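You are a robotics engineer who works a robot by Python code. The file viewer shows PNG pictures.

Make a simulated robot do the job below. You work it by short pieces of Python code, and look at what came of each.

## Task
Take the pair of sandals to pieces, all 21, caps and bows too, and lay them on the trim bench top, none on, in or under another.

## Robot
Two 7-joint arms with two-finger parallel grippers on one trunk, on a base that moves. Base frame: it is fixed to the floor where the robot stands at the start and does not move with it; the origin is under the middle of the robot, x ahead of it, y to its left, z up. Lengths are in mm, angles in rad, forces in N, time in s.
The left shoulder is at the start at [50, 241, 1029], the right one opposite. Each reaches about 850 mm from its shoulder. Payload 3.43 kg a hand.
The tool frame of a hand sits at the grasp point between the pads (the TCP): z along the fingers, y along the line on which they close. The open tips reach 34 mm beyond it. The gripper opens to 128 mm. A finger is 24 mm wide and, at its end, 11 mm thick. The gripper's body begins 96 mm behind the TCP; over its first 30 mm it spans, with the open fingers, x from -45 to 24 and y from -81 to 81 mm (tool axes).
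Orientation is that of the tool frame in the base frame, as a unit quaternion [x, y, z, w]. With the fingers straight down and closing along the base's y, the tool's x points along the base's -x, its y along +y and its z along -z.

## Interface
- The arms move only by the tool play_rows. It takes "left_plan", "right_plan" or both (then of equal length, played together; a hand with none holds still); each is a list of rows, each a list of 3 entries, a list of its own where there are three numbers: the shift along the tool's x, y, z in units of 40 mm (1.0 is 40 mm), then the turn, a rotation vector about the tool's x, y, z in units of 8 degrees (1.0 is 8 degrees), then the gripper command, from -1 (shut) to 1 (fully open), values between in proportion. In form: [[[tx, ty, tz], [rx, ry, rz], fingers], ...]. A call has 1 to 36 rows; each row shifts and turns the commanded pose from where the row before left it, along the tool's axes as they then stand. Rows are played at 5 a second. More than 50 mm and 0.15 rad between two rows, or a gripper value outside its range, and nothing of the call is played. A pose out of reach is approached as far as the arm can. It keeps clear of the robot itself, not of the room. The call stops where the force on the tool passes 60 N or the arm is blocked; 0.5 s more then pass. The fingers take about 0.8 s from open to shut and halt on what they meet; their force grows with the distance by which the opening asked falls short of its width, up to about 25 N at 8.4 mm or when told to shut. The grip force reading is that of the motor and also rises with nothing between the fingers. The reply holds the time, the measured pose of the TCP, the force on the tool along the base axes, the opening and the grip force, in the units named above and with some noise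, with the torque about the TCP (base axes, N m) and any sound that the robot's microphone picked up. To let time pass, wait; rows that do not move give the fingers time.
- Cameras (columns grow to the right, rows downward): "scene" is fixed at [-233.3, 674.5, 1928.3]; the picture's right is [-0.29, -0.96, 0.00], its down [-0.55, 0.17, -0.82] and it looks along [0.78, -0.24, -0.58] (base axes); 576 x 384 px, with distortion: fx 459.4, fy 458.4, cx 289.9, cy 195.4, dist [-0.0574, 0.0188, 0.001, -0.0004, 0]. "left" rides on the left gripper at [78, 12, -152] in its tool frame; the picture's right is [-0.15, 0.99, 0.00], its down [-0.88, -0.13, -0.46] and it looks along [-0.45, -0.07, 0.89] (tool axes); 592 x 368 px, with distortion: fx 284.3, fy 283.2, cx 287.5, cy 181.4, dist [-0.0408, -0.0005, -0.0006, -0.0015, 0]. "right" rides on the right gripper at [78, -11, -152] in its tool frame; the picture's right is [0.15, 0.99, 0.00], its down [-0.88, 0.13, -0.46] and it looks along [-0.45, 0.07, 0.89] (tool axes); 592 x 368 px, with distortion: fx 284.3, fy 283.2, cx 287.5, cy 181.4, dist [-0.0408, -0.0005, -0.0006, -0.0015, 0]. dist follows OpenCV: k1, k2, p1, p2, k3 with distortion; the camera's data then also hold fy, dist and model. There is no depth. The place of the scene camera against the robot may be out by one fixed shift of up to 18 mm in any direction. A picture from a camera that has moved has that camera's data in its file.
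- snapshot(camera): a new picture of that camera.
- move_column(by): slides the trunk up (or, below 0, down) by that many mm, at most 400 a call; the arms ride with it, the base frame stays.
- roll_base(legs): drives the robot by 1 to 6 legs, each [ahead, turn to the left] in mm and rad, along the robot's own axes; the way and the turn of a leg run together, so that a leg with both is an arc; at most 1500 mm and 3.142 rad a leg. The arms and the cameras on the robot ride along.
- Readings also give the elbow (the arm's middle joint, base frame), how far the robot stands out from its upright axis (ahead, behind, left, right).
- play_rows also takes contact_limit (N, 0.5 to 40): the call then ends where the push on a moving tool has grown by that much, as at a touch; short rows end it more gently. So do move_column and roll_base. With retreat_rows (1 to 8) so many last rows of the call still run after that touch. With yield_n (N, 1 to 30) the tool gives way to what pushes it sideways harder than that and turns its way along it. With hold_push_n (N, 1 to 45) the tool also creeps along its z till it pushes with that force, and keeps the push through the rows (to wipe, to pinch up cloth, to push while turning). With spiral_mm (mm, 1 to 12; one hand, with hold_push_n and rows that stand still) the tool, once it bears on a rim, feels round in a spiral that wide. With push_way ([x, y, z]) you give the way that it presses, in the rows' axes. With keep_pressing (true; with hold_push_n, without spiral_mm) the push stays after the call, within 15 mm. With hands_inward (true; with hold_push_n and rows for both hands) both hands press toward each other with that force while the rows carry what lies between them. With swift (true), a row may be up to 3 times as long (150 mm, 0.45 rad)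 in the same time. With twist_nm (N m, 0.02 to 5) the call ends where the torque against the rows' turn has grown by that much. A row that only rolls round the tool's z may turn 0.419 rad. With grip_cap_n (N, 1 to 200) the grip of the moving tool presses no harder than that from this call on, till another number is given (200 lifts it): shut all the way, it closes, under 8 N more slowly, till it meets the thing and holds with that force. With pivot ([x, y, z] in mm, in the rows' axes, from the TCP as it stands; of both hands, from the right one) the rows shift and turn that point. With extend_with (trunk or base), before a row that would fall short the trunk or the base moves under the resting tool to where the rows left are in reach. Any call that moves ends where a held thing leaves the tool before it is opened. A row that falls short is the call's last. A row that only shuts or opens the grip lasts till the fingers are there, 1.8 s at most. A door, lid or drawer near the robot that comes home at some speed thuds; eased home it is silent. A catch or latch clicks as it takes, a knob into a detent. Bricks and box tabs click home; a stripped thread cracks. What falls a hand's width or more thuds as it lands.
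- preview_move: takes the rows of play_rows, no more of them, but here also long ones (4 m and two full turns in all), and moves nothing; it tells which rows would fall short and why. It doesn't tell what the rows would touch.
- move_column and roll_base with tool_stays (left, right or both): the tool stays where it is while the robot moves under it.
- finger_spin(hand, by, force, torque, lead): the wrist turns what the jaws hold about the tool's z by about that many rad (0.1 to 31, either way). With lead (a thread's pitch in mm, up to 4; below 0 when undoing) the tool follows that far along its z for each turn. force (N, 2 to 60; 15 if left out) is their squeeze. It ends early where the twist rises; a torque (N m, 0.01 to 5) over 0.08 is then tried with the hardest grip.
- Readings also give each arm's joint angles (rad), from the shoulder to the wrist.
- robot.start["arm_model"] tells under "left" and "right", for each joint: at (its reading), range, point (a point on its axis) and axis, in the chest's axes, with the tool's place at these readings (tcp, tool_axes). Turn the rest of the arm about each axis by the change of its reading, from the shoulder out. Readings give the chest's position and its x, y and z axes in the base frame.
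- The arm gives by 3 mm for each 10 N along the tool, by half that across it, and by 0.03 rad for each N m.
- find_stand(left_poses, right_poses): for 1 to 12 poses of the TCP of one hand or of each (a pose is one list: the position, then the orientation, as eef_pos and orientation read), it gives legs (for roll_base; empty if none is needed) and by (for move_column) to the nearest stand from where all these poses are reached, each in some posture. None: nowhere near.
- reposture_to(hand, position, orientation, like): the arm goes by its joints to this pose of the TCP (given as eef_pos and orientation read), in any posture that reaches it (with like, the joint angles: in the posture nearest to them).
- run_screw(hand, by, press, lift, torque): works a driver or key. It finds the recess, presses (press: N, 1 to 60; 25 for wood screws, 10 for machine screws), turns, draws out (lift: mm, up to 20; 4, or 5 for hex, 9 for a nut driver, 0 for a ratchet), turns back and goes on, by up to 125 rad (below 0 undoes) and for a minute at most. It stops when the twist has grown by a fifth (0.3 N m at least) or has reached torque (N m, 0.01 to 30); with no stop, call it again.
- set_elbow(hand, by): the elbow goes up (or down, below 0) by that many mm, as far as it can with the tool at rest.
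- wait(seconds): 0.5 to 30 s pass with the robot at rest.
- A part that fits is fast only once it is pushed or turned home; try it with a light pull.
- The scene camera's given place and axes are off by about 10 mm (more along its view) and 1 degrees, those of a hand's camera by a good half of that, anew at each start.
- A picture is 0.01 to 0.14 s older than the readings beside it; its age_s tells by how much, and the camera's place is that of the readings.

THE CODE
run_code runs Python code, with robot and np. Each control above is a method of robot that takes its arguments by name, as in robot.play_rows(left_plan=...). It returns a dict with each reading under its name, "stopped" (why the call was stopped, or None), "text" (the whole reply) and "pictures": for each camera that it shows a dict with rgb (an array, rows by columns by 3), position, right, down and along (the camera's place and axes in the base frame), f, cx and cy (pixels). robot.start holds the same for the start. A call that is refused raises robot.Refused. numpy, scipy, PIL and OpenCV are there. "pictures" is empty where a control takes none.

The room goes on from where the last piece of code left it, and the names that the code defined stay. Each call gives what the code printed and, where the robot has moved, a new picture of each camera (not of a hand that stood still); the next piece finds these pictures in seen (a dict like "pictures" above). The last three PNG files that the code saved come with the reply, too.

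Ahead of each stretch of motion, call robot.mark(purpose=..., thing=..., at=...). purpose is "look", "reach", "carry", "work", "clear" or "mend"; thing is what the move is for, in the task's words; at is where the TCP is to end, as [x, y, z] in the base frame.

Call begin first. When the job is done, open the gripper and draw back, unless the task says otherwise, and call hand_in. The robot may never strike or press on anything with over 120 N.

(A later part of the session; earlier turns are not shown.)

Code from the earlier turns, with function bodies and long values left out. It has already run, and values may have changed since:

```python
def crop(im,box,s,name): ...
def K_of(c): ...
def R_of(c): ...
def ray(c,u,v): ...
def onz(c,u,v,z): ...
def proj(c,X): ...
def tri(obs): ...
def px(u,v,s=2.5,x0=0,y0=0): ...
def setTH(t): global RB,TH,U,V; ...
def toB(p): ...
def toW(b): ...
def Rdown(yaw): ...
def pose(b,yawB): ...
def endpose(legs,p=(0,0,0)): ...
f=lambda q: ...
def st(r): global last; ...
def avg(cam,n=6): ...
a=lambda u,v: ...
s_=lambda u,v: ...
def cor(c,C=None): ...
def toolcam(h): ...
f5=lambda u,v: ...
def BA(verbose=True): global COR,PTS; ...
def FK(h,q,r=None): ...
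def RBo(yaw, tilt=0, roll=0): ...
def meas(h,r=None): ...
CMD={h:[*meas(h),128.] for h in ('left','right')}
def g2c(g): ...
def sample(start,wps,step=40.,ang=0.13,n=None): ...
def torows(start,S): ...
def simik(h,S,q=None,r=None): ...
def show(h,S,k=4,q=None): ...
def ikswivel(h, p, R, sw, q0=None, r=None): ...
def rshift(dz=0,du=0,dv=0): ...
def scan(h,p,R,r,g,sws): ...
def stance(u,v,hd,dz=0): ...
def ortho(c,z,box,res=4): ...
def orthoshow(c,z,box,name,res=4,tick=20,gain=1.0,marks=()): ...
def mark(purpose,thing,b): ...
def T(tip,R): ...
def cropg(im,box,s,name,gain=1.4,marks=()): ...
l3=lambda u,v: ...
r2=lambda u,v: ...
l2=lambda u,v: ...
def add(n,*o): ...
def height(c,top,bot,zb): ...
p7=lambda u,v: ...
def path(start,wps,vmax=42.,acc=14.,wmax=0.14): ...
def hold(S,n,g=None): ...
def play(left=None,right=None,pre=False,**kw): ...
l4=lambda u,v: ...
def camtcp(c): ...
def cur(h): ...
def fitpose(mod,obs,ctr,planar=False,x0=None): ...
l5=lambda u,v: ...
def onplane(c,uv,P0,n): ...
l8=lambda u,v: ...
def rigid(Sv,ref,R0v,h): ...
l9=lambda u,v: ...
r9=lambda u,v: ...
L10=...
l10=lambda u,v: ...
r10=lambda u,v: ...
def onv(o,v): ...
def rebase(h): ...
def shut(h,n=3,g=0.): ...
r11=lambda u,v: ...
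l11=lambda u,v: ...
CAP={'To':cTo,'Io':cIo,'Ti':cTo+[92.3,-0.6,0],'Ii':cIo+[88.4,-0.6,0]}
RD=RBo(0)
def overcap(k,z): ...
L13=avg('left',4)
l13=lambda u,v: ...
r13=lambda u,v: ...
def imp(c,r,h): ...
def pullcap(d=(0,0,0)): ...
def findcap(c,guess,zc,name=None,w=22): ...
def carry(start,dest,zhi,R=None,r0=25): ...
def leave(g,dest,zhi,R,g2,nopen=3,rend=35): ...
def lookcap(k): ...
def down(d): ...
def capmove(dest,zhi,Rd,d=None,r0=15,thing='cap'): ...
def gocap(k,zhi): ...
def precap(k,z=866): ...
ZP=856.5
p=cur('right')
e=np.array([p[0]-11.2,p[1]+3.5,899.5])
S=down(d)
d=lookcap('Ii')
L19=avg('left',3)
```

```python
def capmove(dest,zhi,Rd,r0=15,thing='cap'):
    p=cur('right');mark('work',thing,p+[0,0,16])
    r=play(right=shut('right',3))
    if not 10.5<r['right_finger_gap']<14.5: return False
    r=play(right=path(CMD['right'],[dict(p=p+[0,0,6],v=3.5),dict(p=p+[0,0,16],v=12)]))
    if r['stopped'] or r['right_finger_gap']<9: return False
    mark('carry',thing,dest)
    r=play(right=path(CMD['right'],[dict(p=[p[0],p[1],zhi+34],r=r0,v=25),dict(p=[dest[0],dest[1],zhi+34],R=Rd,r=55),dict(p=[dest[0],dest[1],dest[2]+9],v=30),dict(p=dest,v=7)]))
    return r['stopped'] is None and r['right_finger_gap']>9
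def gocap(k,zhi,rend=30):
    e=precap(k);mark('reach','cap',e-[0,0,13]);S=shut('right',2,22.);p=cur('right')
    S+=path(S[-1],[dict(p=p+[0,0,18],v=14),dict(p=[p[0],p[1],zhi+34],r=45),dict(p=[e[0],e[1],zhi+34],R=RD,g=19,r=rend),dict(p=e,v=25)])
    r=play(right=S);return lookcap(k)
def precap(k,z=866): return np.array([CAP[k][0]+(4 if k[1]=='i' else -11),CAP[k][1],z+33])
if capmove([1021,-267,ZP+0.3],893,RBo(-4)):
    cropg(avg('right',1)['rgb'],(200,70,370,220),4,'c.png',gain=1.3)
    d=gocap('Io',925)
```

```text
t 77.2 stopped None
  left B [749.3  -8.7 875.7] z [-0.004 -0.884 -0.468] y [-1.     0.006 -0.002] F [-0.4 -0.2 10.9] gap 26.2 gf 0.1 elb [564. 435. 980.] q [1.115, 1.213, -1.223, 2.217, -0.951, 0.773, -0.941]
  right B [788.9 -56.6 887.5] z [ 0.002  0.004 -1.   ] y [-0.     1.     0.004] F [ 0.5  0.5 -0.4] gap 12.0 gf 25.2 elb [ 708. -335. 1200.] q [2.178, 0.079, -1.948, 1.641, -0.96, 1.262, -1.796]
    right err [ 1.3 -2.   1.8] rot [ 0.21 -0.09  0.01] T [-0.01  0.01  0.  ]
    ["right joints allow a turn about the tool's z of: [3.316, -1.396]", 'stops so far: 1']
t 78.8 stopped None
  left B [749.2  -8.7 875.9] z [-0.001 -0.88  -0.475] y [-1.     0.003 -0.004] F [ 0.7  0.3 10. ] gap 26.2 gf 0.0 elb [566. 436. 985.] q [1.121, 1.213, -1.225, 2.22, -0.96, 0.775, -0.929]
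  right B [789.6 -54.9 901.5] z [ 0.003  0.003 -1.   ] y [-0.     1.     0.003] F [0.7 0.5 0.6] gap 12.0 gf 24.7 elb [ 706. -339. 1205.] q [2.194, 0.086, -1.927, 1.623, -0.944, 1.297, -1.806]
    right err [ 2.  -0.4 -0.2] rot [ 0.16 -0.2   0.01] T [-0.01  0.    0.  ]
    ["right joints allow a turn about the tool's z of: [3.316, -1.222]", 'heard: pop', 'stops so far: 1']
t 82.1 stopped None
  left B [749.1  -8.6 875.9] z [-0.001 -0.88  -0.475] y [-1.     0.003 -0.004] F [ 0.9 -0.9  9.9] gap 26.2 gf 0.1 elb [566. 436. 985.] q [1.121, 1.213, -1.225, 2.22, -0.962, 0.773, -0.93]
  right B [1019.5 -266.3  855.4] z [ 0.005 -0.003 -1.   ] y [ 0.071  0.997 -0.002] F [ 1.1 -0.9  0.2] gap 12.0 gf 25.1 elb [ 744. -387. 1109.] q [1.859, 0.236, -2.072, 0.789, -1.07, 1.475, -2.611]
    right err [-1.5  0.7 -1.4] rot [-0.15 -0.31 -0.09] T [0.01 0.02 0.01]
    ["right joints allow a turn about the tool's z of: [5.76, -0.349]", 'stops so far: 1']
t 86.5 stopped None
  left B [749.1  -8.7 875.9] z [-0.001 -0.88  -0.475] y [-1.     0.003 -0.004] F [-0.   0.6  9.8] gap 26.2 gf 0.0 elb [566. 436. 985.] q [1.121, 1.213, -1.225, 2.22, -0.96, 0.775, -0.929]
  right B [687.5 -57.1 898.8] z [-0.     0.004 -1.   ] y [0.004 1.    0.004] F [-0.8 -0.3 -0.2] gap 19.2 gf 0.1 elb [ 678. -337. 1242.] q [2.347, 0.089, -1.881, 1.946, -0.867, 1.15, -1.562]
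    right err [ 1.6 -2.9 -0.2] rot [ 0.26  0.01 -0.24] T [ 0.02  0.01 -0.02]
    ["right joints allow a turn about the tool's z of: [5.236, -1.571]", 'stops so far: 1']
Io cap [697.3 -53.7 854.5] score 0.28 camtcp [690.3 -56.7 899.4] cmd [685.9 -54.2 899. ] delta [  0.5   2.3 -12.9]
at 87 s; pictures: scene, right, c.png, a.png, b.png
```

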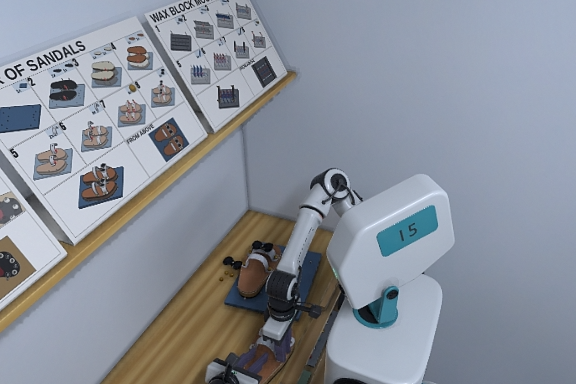

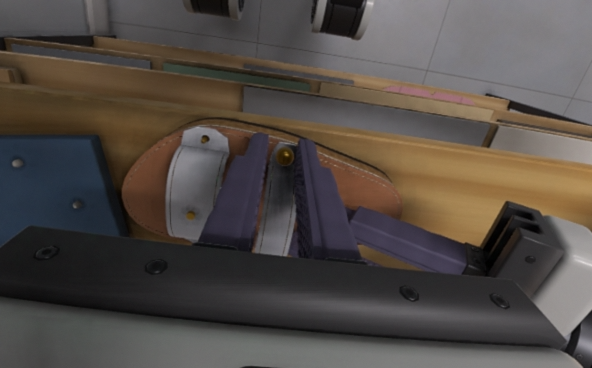

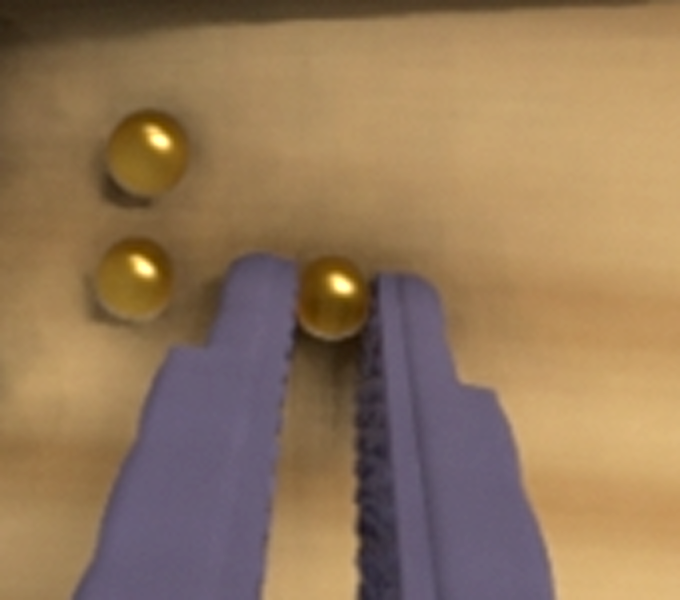

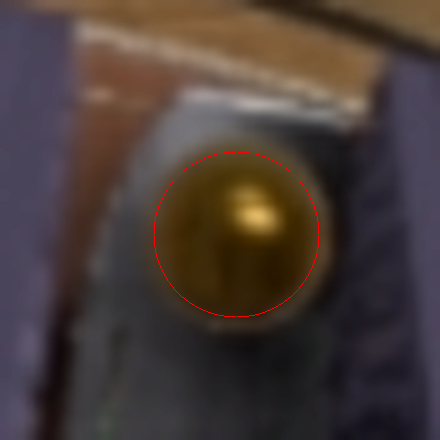

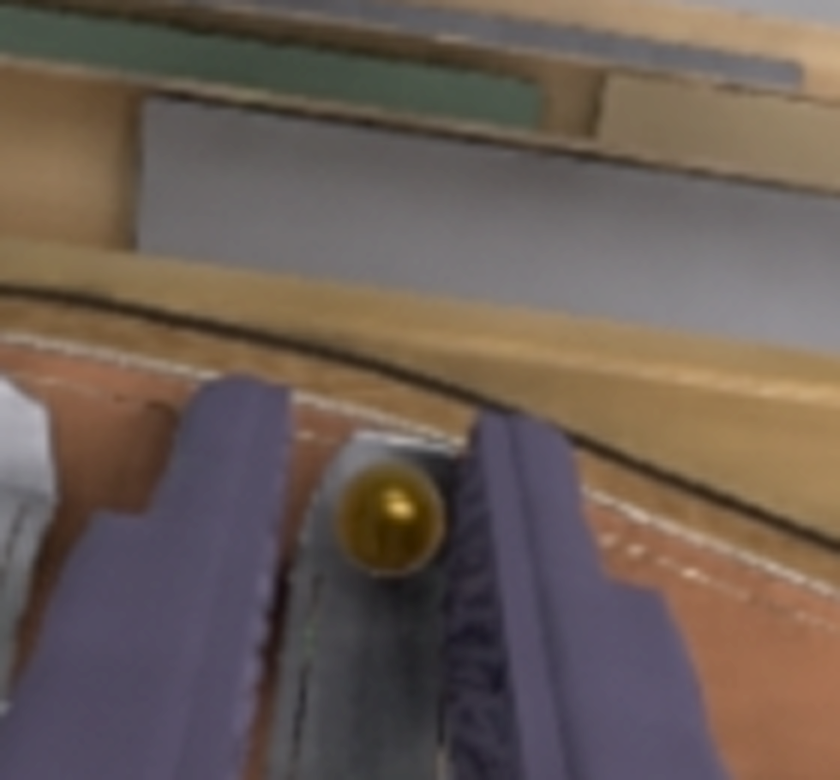

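```python
d[2]=885.7-cur('right')[2]
r=play(right=down(d));d=lookcap('Io')
TS=17;RS_=RBo(0,TS)
if np.abs(d[:2]).max()<1.6 and capmove([985,-267,ZP+0.3],922,RBo(-4)):
    e=T([741,-114,897],RS_);mark('reach','toe strap',T([741,-114,871],RS_));S=shut('right',2,22.);p=cur('right')
    S+=path(S[-1],[dict(p=p+[0,0,18],v=14),dict(p=[p[0],p[1],918+34],r=45),dict(p=e+[0,0,20],R=RS_,g=46,r=25),dict(p=e,v=20)])
    r=play(right=S)
    R20=avg('right',4);L20=avg('left',3);cropg(R20['rgb'],(180,40,420,240),5,'a.png',gain=1.3);cropg(L20['rgb'],(200,0,400,170),6,'b.png',gain=1.5)
```

```text
t 87.4 stopped None
  left B [749.1  -8.7 875.9] z [-0.001 -0.88  -0.475] y [-1.     0.003 -0.004] F [-0.1  1.1 10.5] gap 26.2 gf 0.0 elb [566. 436. 985.] q [1.121, 1.213, -1.225, 2.22, -0.96, 0.775, -0.929]
  right B [686.5 -52.6 885.5] z [ 0.002  0.005 -1.   ] y [0.002 1.    0.005] F [ 0.3 -0.3  2.5] gap 19.2 gf 0.0 elb [ 679. -330. 1238.] q [2.328, 0.068, -1.899, 1.951, -0.894, 1.121, -1.545]
    right err [ 0.1 -0.7 -0.2] rot [ 0.31 -0.14 -0.14] T [ 0.   -0.08  0.04]
    ["right joints allow a turn about the tool's z of: [3.142, -1.571]", 'stops so far: 1']
Io cap [696.8 -53.6 854.5] score 0.26 camtcp [690.3 -53.  886.4] cmd [686.4 -51.9 885.7] delta [-0.1 -1.3  0.1]
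t 88.5 stopped None
  left B [749.1  -8.7 875.9] z [-0.001 -0.88  -0.475] y [-1.     0.003 -0.004] F [-0.6  0.4 10.3] gap 26.2 gf 0.0 elb [566. 436. 985.] q [1.121, 1.213, -1.225, 2.22, -0.96, 0.775, -0.929]
  right B [686.2 -52.9 885.5] z [ 0.005  0.002 -1.   ] y [0.006 1.    0.002] F [ 1.3 -1.3  2.2] gap 12.2 gf 25.1 elb [ 676. -334. 1241.] q [2.33, 0.066, -1.899, 1.953, -0.895, 1.121, -1.541]
    right err [-0.2 -0.9 -0.2] rot [ 0.12 -0.3  -0.35] T [-0.05 -0.07 -0.03]
    ["right joints allow a turn about the tool's z of: [3.142, -1.571]", 'stops so far: 1']
t 89.6 stopped None
  left B [749.1  -8.6 875.9] z [ 0.002 -0.88  -0.476] y [-1.     0.    -0.004] F [ 0.3 -1.1 11.1] gap 26.2 gf 0.0 elb [566. 436. 985.] q [1.121, 1.213, -1.225, 2.22, -0.96, 0.775, -0.929]
  right B [686.8 -52.8 899.2] z [ 0.004  0.005 -1.   ] y [0.006 1.    0.005] F [ 0.   0.6 -0.4] gap 12.2 gf 25.2 elb [ 675. -337. 1245.] q [2.342, 0.084, -1.871, 1.937, -0.871, 1.159, -1.555]
    right err [ 0.4 -0.9 -2.5] rot [ 0.27 -0.25 -0.35] T [-0.03  0.02  0.  ]
    ["right joints allow a turn about the tool's z of: [5.236, -1.745]", 'heard: pop', 'stops so far: 1']
t 93.3 stopped None
  left B [749.1  -8.6 875.9] z [-0.001 -0.88  -0.475] y [-1.     0.003 -0.004] F [ 0.4 -0.  10.9] gap 26.2 gf 0.2 elb [566. 436. 985.] q [1.121, 1.213, -1.225, 2.22, -0.96, 0.775, -0.93]
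  right B [ 985.6 -268.3  856.3] z [-0.001 -0.002 -1.   ] y [ 0.068  0.998 -0.002] F [ 0.5 -0.2  0.3] gap 12.2 gf 25.7 elb [ 730. -420. 1126.] q [1.927, 0.358, -2.065, 1.072, -1.101, 1.431, -2.475]
    right err [ 0.6 -1.3 -0.5] rot [-0.1   0.05  0.12] T [0.   0.   0.01]
    ["right joints allow a turn about the tool's z of: [5.585, -0.524]", 'stops so far: 1']
t 97.0 stopped None
  left B [749.1  -8.7 875.9] z [-0.001 -0.88  -0.475] y [-1.     0.003 -0.004] F [-0.3  0.5  9.6] gap 26.2 gf 0.1 elb [566. 438. 981.] q [1.122, 1.213, -1.223, 2.22, -0.96, 0.775, -0.929]
  right B [ 731.8 -115.4  930.8] z [ 0.294  0.002 -0.956] y [0.005 1.    0.003] F [-0.4  0.9 -0.5] gap 45.1 gf 0.1 elb [ 637. -393. 1266.] q [2.485, 0.274, -1.906, 2.142, -1.115, 1.155, -1.468]
    right err [ 0.8 -1.4  1.3] rot [ 0.18 -0.09 -0.27] T [0.   0.03 0.  ]
    ["right joints allow a turn about the tool's z of: [4.887, -1.571]", 'stops so far: 1']
at 97 s; pictures: scene, right, a.png, b.png
```

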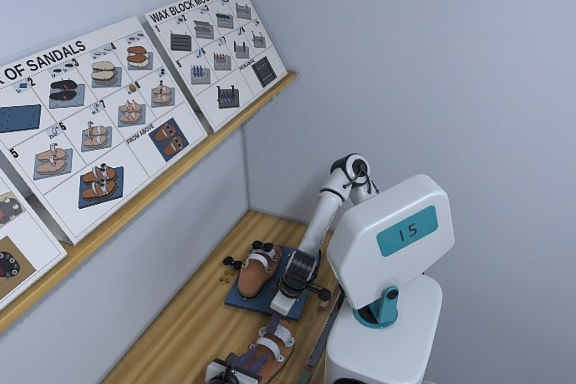

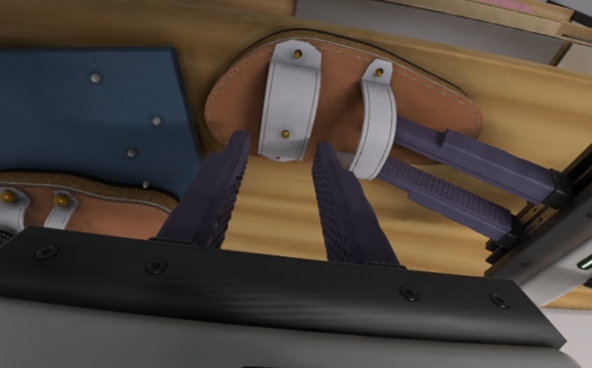

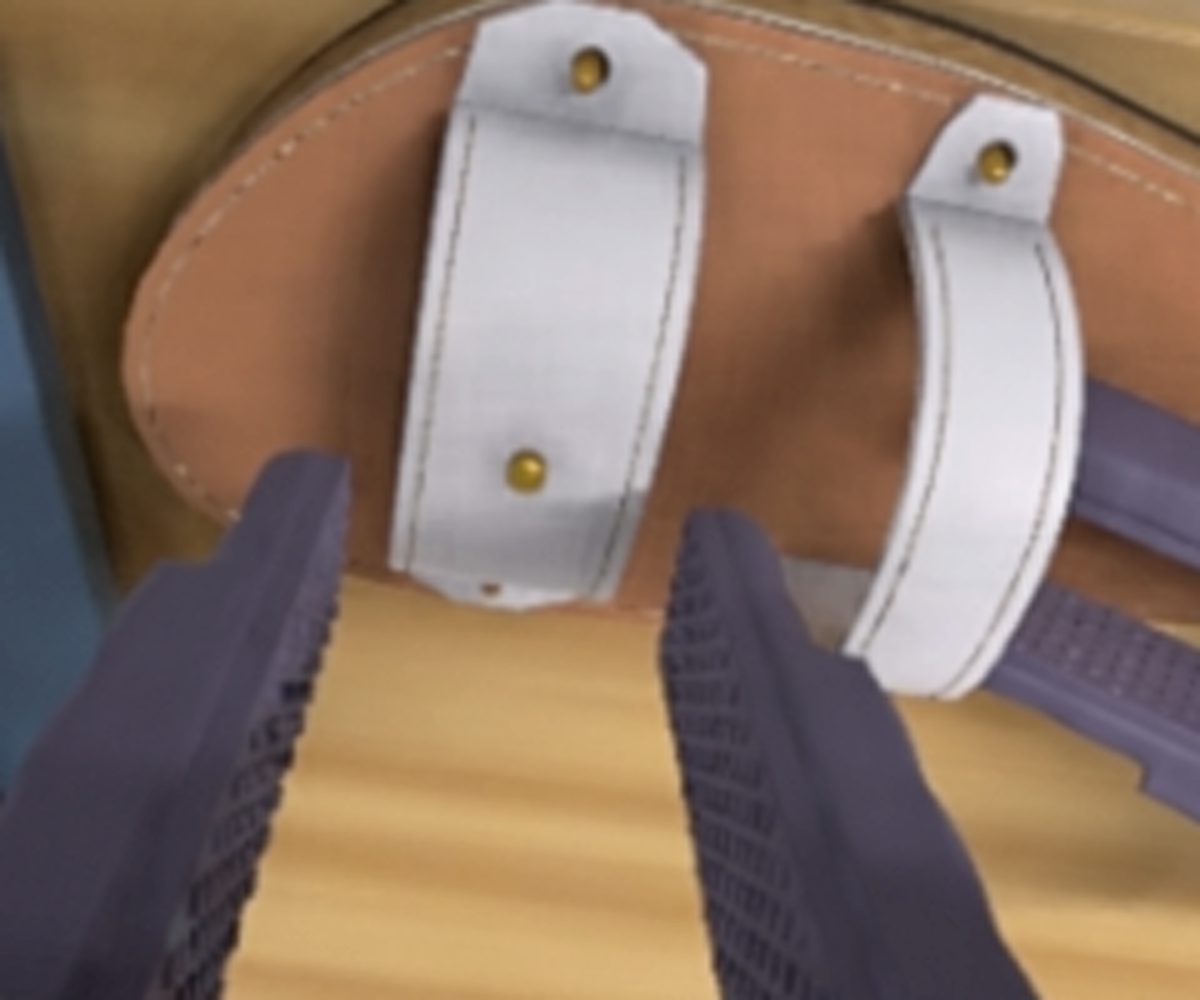

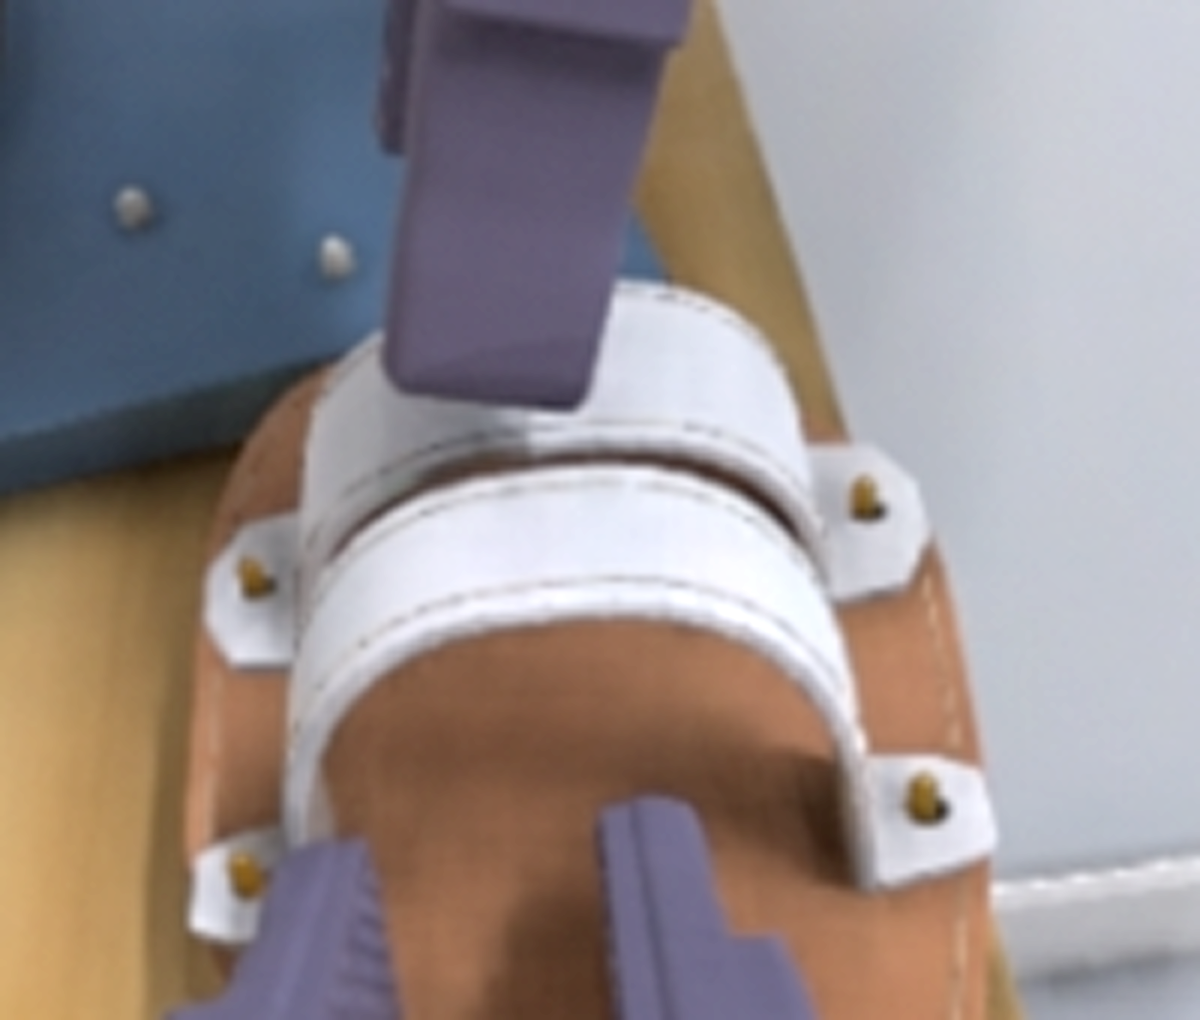

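```python
r20=lambda u,v:(cor(R20),*px(u,v,5,180,40));l20=lambda u,v:(cor(L20),*px(u,v,6,200,0))
stud=toB(onz(*r20(525,470),884.5));pTo=toB(onz(*r20(590,68),853));pIo=toB(onz(*r20(996,162),853))
t,Rt=camtcp(R20);tip=toB(t+34*Rt[:,2]);print('stud',stud,'posts',pTo,pIo,'tip',tip)
PL={k:toB(onz(*l20(*uv),851)) for k,uv in (('To',(868,508)),('Ti',(258,585)),('Io',(930,808)),('Ii',(250,882)))};print({k:np.round(v,1) for k,v in PL.items()})
yw=np.degrees(np.arctan2(*(PL['Ti']+PL['Ii']-PL['To']-PL['Io'])[[1,0]]));print('yaw',yw)
print('strap edges',np.round([toB(onz(*r20(*uv),882)) for uv in ((402,470),(648,490))],1))
dd=np.array([stud[0]+2-tip[0],stud[1]-0.7-tip[1],871-tip[2]]);print(dd)
def strapmove(dd,dest,zhi,thing,wmin):
    p=cur('right');R=CMD['right'][1];g=p+dd
    mark('reach',thing,g)
    S=path(CMD['right'],[dict(p=p+[dd[0],dd[1],-8],r=6,v=12),dict(p=g,v=12)]);S+=[(S[-1][0],R,0.)]*3
    r=play(right=S)
    if r['right_finger_gap']<wmin or r['stopped']: return False
    mark('carry',thing,[dest[0],dest[1],g[2]-26.3])
    r=play(right=path(CMD['right'],[dict(p=g+[0,0,14],v=6)]))
    if r['stopped'] or abs(r['right_contact_force'][2])>2.5: return False
    e=np.array([dest[0]-34*np.sin(np.radians(TS)),dest[1],g[2]-26.3])
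    S=path(CMD['right'],[dict(p=g+[0,0,zhi],r=12,v=25),dict(p=[e[0],e[1],g[2]+zhi],r=45),dict(p=e+[0,0,9],v=30),dict(p=e,v=6)])
    if not play(right=S,pre=True): return False
    r=play(right=S);return r['stopped'] is None
ok=strapmove(dd,[1014,-66],22,'toe strap',28)
R21=avg('right',2);cropg(R21['rgb'],(100,0,480,260),3,'a.png',gain=1.3)
```

```text
stud [ 739.4327525  -113.99758517  884.5       ] posts [ 693.65267111 -112.07815373  853.        ] [697.78932201 -52.66305395 853.        ] tip [ 744.64613444 -114.86133977  899.29197696]
{'To': array([ 692.5, -108.6,  851. ]), 'Ti': array([ 782.6, -111.8,  851. ]), 'Io': array([695.5, -49.8, 851. ]), 'Ii': array([782.5, -53.2, 851. ])}
yaw -2.1131014336330085
strap edges [[ 744.  -131.6  882. ]
 [ 741.8  -95.6  882. ]]
[ -3.21338194   0.1637546  -28.29197696]
t 99.1 stopped None
  left B [749.1  -8.7 875.9] z [-0.001 -0.88  -0.475] y [-1.     0.003 -0.004] F [-0.1  0.1  9.9] gap 26.2 gf 0.1 elb [566. 438. 981.] q [1.122, 1.213, -1.223, 2.22, -0.96, 0.775, -0.929]
  right B [ 728.6 -114.   902.6] z [ 0.296  0.001 -0.955] y [0.    1.    0.002] F [-0.7  0.5  0.2] gap 35.7 gf 24.8 elb [ 645. -384. 1260.] q [2.449, 0.237, -1.943, 2.185, -1.192, 1.094, -1.391]
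    right err [ 0.7 -0.2  1.4] rot [ 0.1  -0.19 -0.03] T [ 0.01  0.01 -0.01]
    ["right joints allow a turn about the tool's z of: [4.887, -1.571]", 'stops so far: 1']
t 100.1 stopped None
  left B [749.1  -8.6 875.9] z [-0.001 -0.88  -0.475] y [-1.     0.003 -0.004] F [ 0.5  0.5 10.9] gap 26.2 gf 0.0 elb [567. 438. 980.] q [1.121, 1.213, -1.225, 2.22, -0.96, 0.775, -0.93]
  right B [ 726.3 -114.1  916.6] z [ 0.294  0.004 -0.956] y [0.003 1.    0.005] F [-0.5  0.2 -0.2] gap 35.7 gf 25.3 elb [ 644. -386. 1266.] q [2.475, 0.25, -1.925, 2.171, -1.148, 1.115, -1.424]
    right err [-1.5 -0.2  1.4] rot [ 0.27 -0.13 -0.15] T [0.03 0.04 0.04]
    ["right joints allow a turn about the tool's z of: [4.887, -1.571]", 'stops so far: 1']
12 rows: every row is in reach
t 102.8 stopped None
  left B [749.1  -8.7 875.9] z [-0.001 -0.88  -0.475] y [-1.     0.003 -0.004] F [ 0.1 -0.  11.5] gap 26.3 gf 0.0 elb [565. 436. 983.] q [1.122, 1.213, -1.223, 2.22, -0.96, 0.775, -0.929]
  right B [1004.8  -67.5  875.7] z [ 0.296  0.001 -0.955] y [0.    1.    0.002] F [-0.2 -0.3 -0.1] gap 35.5 gf 25.2 elb [ 734. -287. 1140.] q [1.967, -0.068, -2.063, 0.984, -1.196, 1.22, -2.18]
    right err [ 0.8 -1.5  0.8] rot [ 0.1  -0.19 -0.03] T [-0.02  0.01 -0.01]
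    ["right joints allow a turn about the tool's z of: [5.236, -0.873]", 'stops so far: 1']
at 103 s; pictures: scene, right, a.png
```

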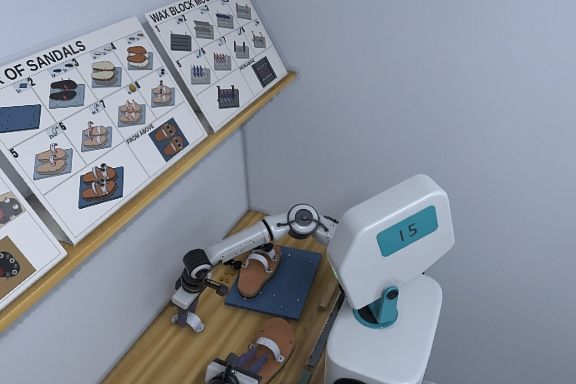

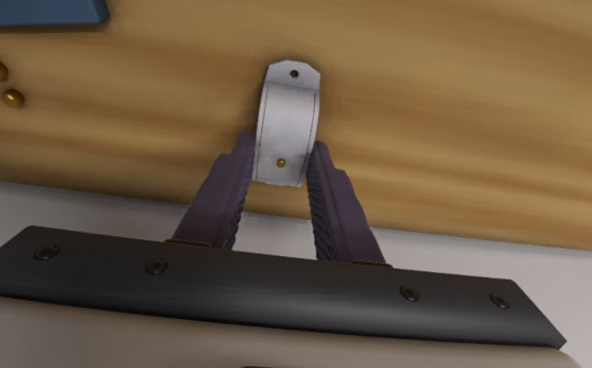

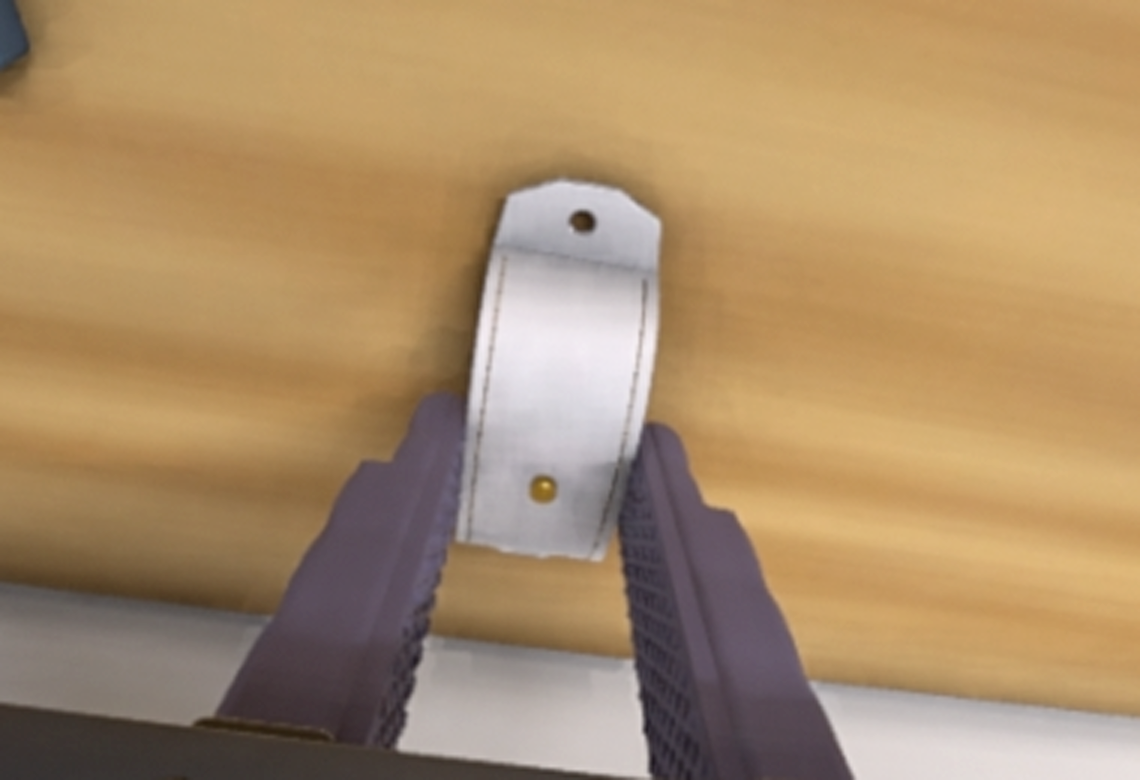

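```python
def release_to(gopen,e,R,g2,zhi,dz=-1.3,rend=25,n=2):
    p=cur('right')+[0,0,dz];R0_=CMD['right'][1]
    S=[(toW(p),R0_,CMD['right'][2])]+[(toW(p),R0_,gopen)]*n
    return S+path(S[-1],[dict(p=p+[0,0,16],v=14),dict(p=[p[0],p[1],zhi],r=35),dict(p=[e[0],e[1],zhi],R=R,g=g2,r=rend),dict(p=e,v=20)])
e=T([738,-54,915],RS_);mark('reach','instep strap',T([738,-54,890],RS_))
r=play(right=release_to(48.,e,RS_,34,e[2]+10,rend=10))
R22=avg('right',4);L22=avg('left',3);cropg(R22['rgb'],(160,20,420,240),5,'a.png',gain=1.3);cropg(L22['rgb'],(60,0,400,200),4,'b.png',gain=1.5)
```

```text
t 107.0 stopped None
  left B [749.1  -8.7 875.9] z [-0.001 -0.88  -0.475] y [-1.     0.003 -0.004] F [ 0.1 -0.3 11.4] gap 26.2 gf 0.0 elb [565. 436. 983.] q [1.124, 1.213, -1.223, 2.22, -0.96, 0.777, -0.927]
  right B [728.7 -56.1 945.4] z [ 0.294  0.009 -0.956] y [-0.001  1.     0.009] F [ 1.   0.6 -0.2] gap 33.5 gf 0.0 elb [ 647. -339. 1269.] q [2.471, 0.101, -1.827, 1.967, -1.058, 1.196, -1.45]
    right err [ 0.7 -2.1 -2.1] rot [ 0.5  -0.12  0.04] T [-0.03 -0.01 -0.01]
    ["right joints allow a turn about the tool's z of: [4.887, -1.571]", 'stops so far: 1']
at 107 s; pictures: scene, right, a.png, b.png
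```

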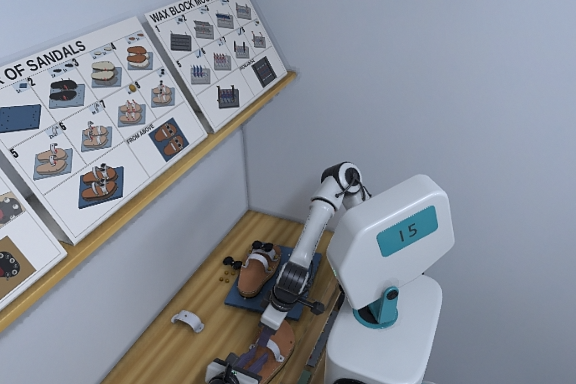

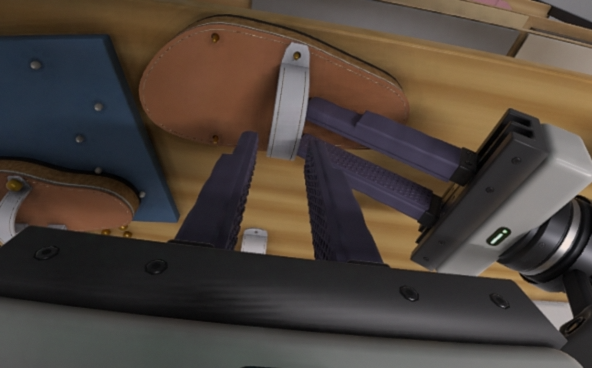

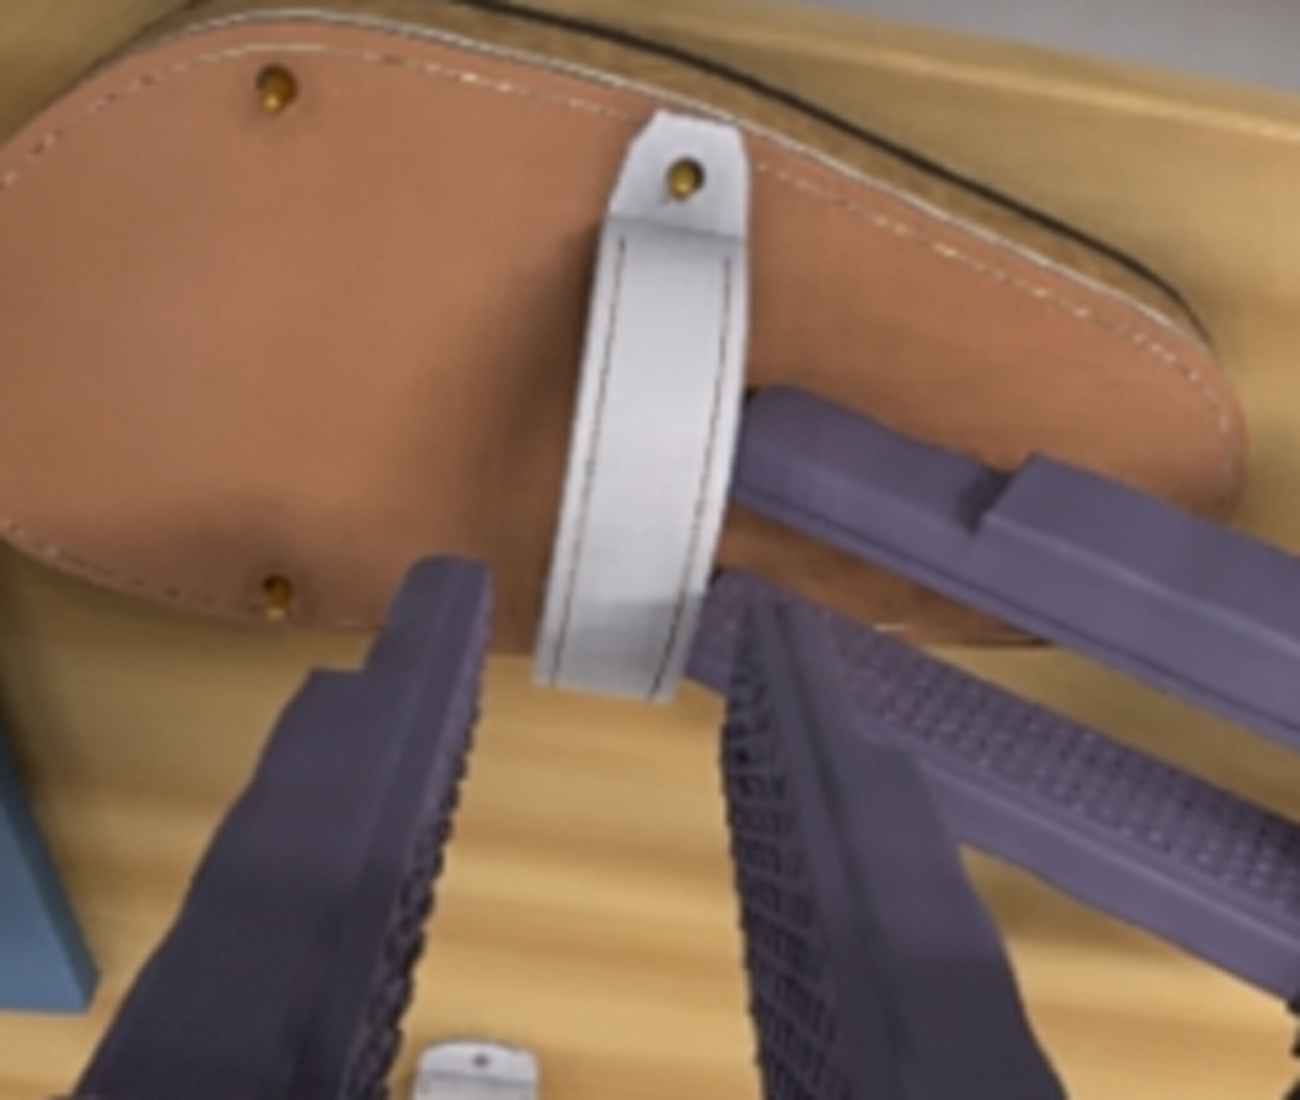

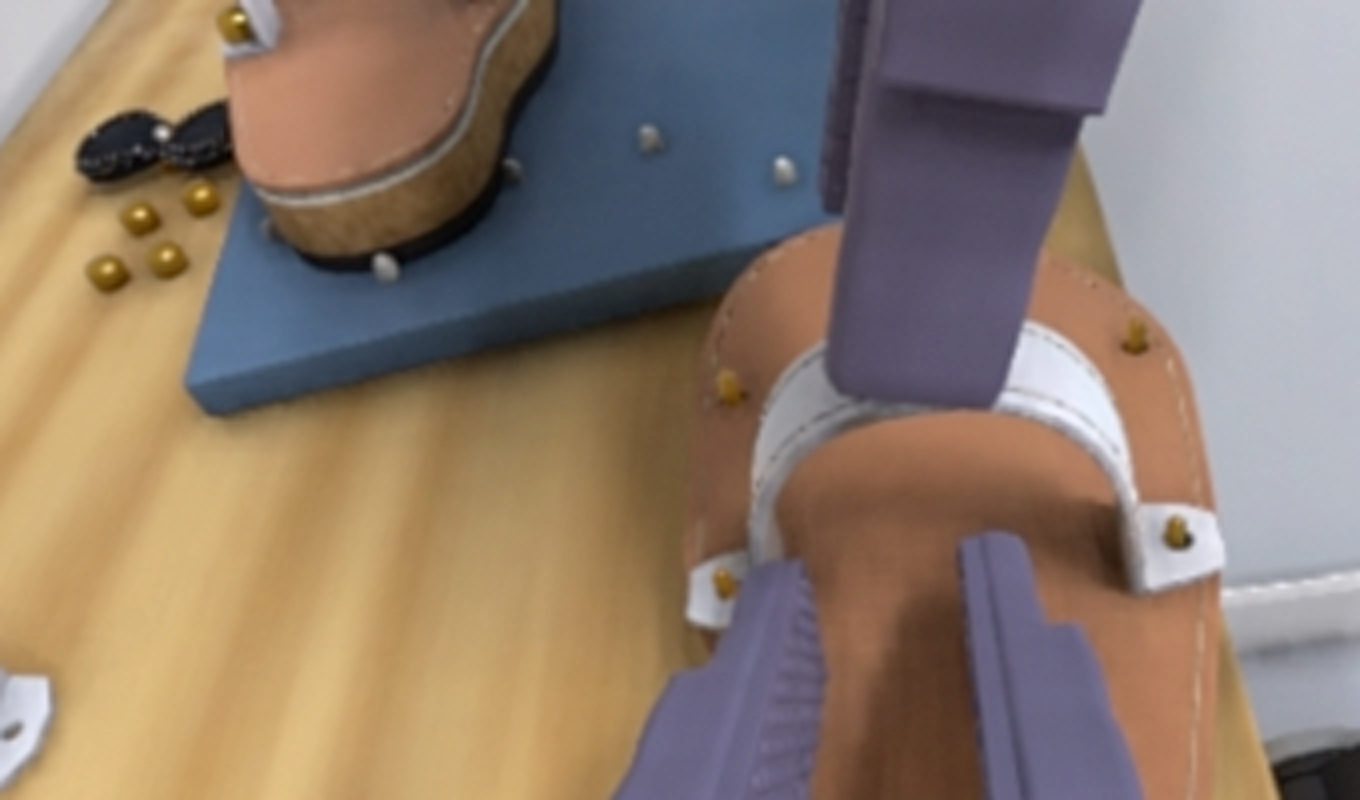

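```python
r22=lambda u,v:(cor(R22),*px(u,v,5,160,20))
E=np.array([toB(onz(*r22(*uv),901.5)) for uv in ((548,590),(700,605))]);t,Rt=camtcp(R22);tip=toB(t+34*Rt[:,2])
pIo=toB(onz(*r22(686,176),852));print(E,tip,pIo)
dd=np.array([pIo[0]+44+1-tip[0],E[:,1].mean()-0.7-tip[1],891.5-tip[2]]);print(dd)
p=cur('right');g=p+dd
mark('reach','instep strap',g)
S=path(CMD['right'],[dict(p=p+[dd[0],dd[1],-7],r=6,v=12),dict(p=g,v=12)]);S+=[(S[-1][0],CMD['right'][1],0.)]*3
SL=path(CMD['left'],[dict(p=cur('left')+[0,6,10],r=5,v=8),dict(p=cur('left')+[0,45,24],v=14)])
r=play(right=S,left=SL)
RV=RBo(90)
if 18<r['right_finger_gap']<24:
    e=np.array([1012-34*np.sin(np.radians(TS)),-24,g[2]-27.3])
    SR=path(CMD['right'],[dict(p=g+[0,0,13],v=6),dict(p=g+[0,0,26],r=10,v=25),dict(p=[e[0],e[1],g[2]+26],r=45),dict(p=e+[0,0,9],v=30),dict(p=e,v=6)])
    SL=path(CMD['left'],[dict(p=[745,95,935],R=RV,g=88)],wmax=0.1)
    show('left',SL,4)
    if play(left=SL,right=SR,pre=True):
        mark('carry','instep strap',e);r=play(left=SL,right=SR)
```

```text
[[737.5048998  -65.86311981 901.5       ]
 [736.63250193 -44.08990495 901.5       ]] [739.55599251 -56.21273807 913.4120852 ] [695.23551813 -53.06752868 852.        ]
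[  0.67952562   0.53622569 -21.9120852 ]
t 108.4 stopped None
  left B [747.5  36.  894.8] z [-0.001 -0.875 -0.484] y [-1.     0.003 -0.003] F [ 0.4  0.2 -0.3] gap 26.2 gf 0.0 elb [532. 451. 999.] q [1.117, 1.339, -1.15, 2.199, -0.813, 0.894, -1.042]
  right B [728.9 -55.3 924.8] z [ 0.298  0.007 -0.955] y [-0.     1.     0.007] F [-0.5 -0.  -0.2] gap 21.9 gf 25.0 elb [ 649. -332. 1269.] q [2.459, 0.072, -1.868, 1.991, -1.091, 1.14, -1.414]
    left err [-1.2 -1.6 -1.8] rot [ 0.07 -0.02  0.18] T [ 0.03 -0.    0.02]
    right err [ 0.2 -1.8 -0.8] rot [ 0.41 -0.33  0.02] T [-0.03  0.03 -0.04]
    ["left joints allow a turn about the tool's z of: [2.094, -4.189]", "right joints allow a turn about the tool's z of: [4.887, -1.745]", 'stops so far: 1']
   3 [748.  54. 907.] [ 1.33  1.26 -1.13  2.21 -1.04  1.16 -0.69] 0.0 [ 559.  442. 1012.]
   7 [746.  75. 921.] [ 1.58  1.05 -1.17  2.18 -1.18  1.55 -0.38] 0.2 [ 617.  413. 1039.]
   11 [745.  93. 934.] [ 1.74  0.85 -1.26  2.12 -1.23  1.85 -0.22] 0.0 [ 663.  373. 1073.]
   12 [745.  95. 935.] [ 1.75  0.83 -1.27  2.12 -1.23  1.87 -0.21] 0.1 [ 667.  369. 1076.]
14 rows: every row is in reach
t 112.2 stopped None
  left B [744.4  94.  934.1] z [-0.004  0.    -1.   ] y [-1.     0.002  0.004] F [-0.  -0.3  0.3] gap 88.2 gf 0.0 elb [ 664.  370. 1086.] q [1.801, 0.84, -1.337, 2.122, -1.215, 1.826, -0.227]
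  right B [1002.4  -25.8  898.4] z [ 0.298  0.007 -0.955] y [-0.     1.     0.007] F [0. 0. 0.] gap 21.9 gf 25.1 elb [ 732. -246. 1140.] q [1.957, -0.208, -2.033, 0.787, -1.159, 1.295, -2.22]
    left err [-0.6 -1.  -0.9] rot [ 0.03  0.26 -0.13] T [ 0.01 -0.01 -0.02]
    right err [ 0.4 -1.8  0.1] rot [ 0.41 -0.33  0.02] T [-0.01 -0.02  0.03]
    ["left joints allow a turn about the tool's z of: [2.793, -3.316]", "right joints allow a turn about the tool's z of: [2.967, -0.698]", 'stops so far: 1']
at 112 s; pictures: scene, right, left
```

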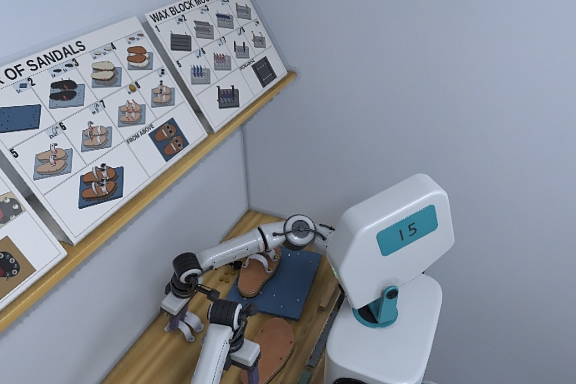

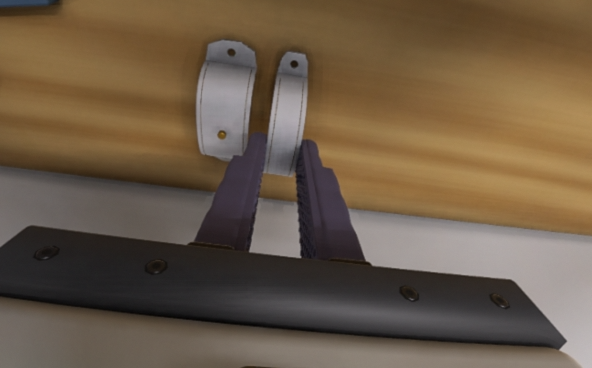

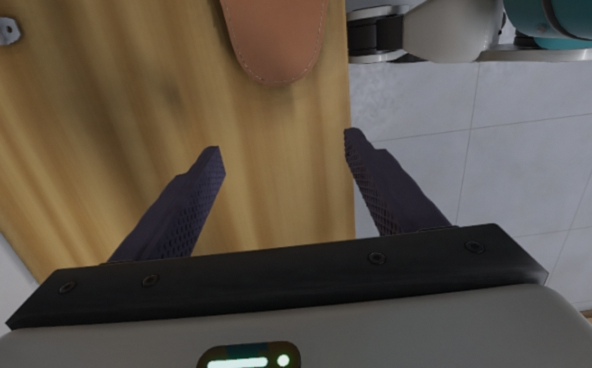

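```python
p=cur('right')+[0,0,-0.8];R=CMD['right'][1]
SR=[(toW(p),R,0.)]+[(toW(p),R,34.)]*2
SR+=path(SR[-1],[dict(p=p+[0,0,18],v=14),dict(p=p+[-10,-10,60],r=30),dict(p=[880,-210,1040],R=RBo(0,5),r=80),dict(p=[822,-272,1118],R=RBo(0),g=54)])
SL=shut('left',6,88.);SL+=path(SL[-1],[dict(p=[742,-50,930],r=30),dict(p=[740,-76,903])],vmax=26)
show('right',SR,4);show('left',SL,4)
if play(left=SL,right=SR,pre=True):
    mark('reach','footbed of near sandal',[740,-76,882]);r=play(left=SL,right=SR);print(r['stands out'])
    L23=avg('left',4);R23=avg('right',4)
    orthoshow(cor(L23),848.5,(670,810,-190,70),'a.png',5,gain=1.4,tick=10*2);orthoshow(cor(R22),848.5,(670,810,-190,70),'b.png',5,gain=1.3)
```

```text
3 [1002.  -24.  910.] [ 1.97 -0.23 -2.02  0.75 -1.15  1.33 -2.24] 0.3 [ 726. -243. 1138.]
   7 [957. -89. 983.] [ 2.16  0.03 -1.96  1.07 -1.07  1.44 -2.21] 0.0 [ 710. -319. 1198.]
   11 [ 878. -208. 1048.] [ 2.35  0.39 -1.92  1.38 -0.94  1.65 -2.25] 0.0 [ 663. -430. 1231.]
   15 [ 822. -272. 1118.] [ 2.48  0.53 -1.89  1.37 -0.84  1.89 -2.31] 0.2 [ 623. -470. 1246.]
   3 [745.  95. 935.] [ 1.81  0.84 -1.33  2.12 -1.21  1.83 -0.23] 0.0 [ 662.  371. 1087.]
   7 [744.  60. 934.] [ 1.81  0.73 -1.35  2.09 -1.21  1.8  -0.14] 0.0 [ 685.  344. 1094.]
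   11 [742. -32. 930.] [ 1.83  0.42 -1.39  1.96 -1.24  1.74  0.02] 0.0 [ 729.  262. 1109.]
   14 [740. -76. 903.] [ 1.8   0.29 -1.44  1.91 -1.3   1.68  0.07] 0.1 [ 743.  222. 1101.]
16 rows: every row is in reach
t 116.2 stopped None
  left B [740.2 -74.8 903.2] z [-0.001 -0.003 -1.   ] y [-1.     0.002  0.001] F [-0.5  0.4 -0.3] gap 88.2 gf 0.1 elb [ 742.  223. 1102.] q [1.798, 0.29, -1.44, 1.901, -1.299, 1.679, 0.068]
  right B [ 823.5 -273.4 1115.2] z [-0.001  0.003 -1.   ] y [-0.002  1.     0.003] F [ 1.  -0.3  0.6] gap 56.6 gf 0.0 elb [ 622. -470. 1241.] q [2.473, 0.541, -1.883, 1.374, -0.853, 1.897, -2.313]
    left err [0.2 1.2 0.2] rot [-0.15  0.07 -0.13] T [-0.04  0.   -0.04]
    right err [ 1.5 -1.4 -2.8] rot [0.15 0.06 0.12] T [ 0.03 -0.02  0.  ]
    ["left joints allow a turn about the tool's z of: [3.142, -3.84]", "right joints allow a turn about the tool's z of: [5.585, -0.698]", 'stops so far: 1']
[474.0, 280.0, 364.0, 455.0]
at 116 s; pictures: scene, right, left, a.png, b.png
```

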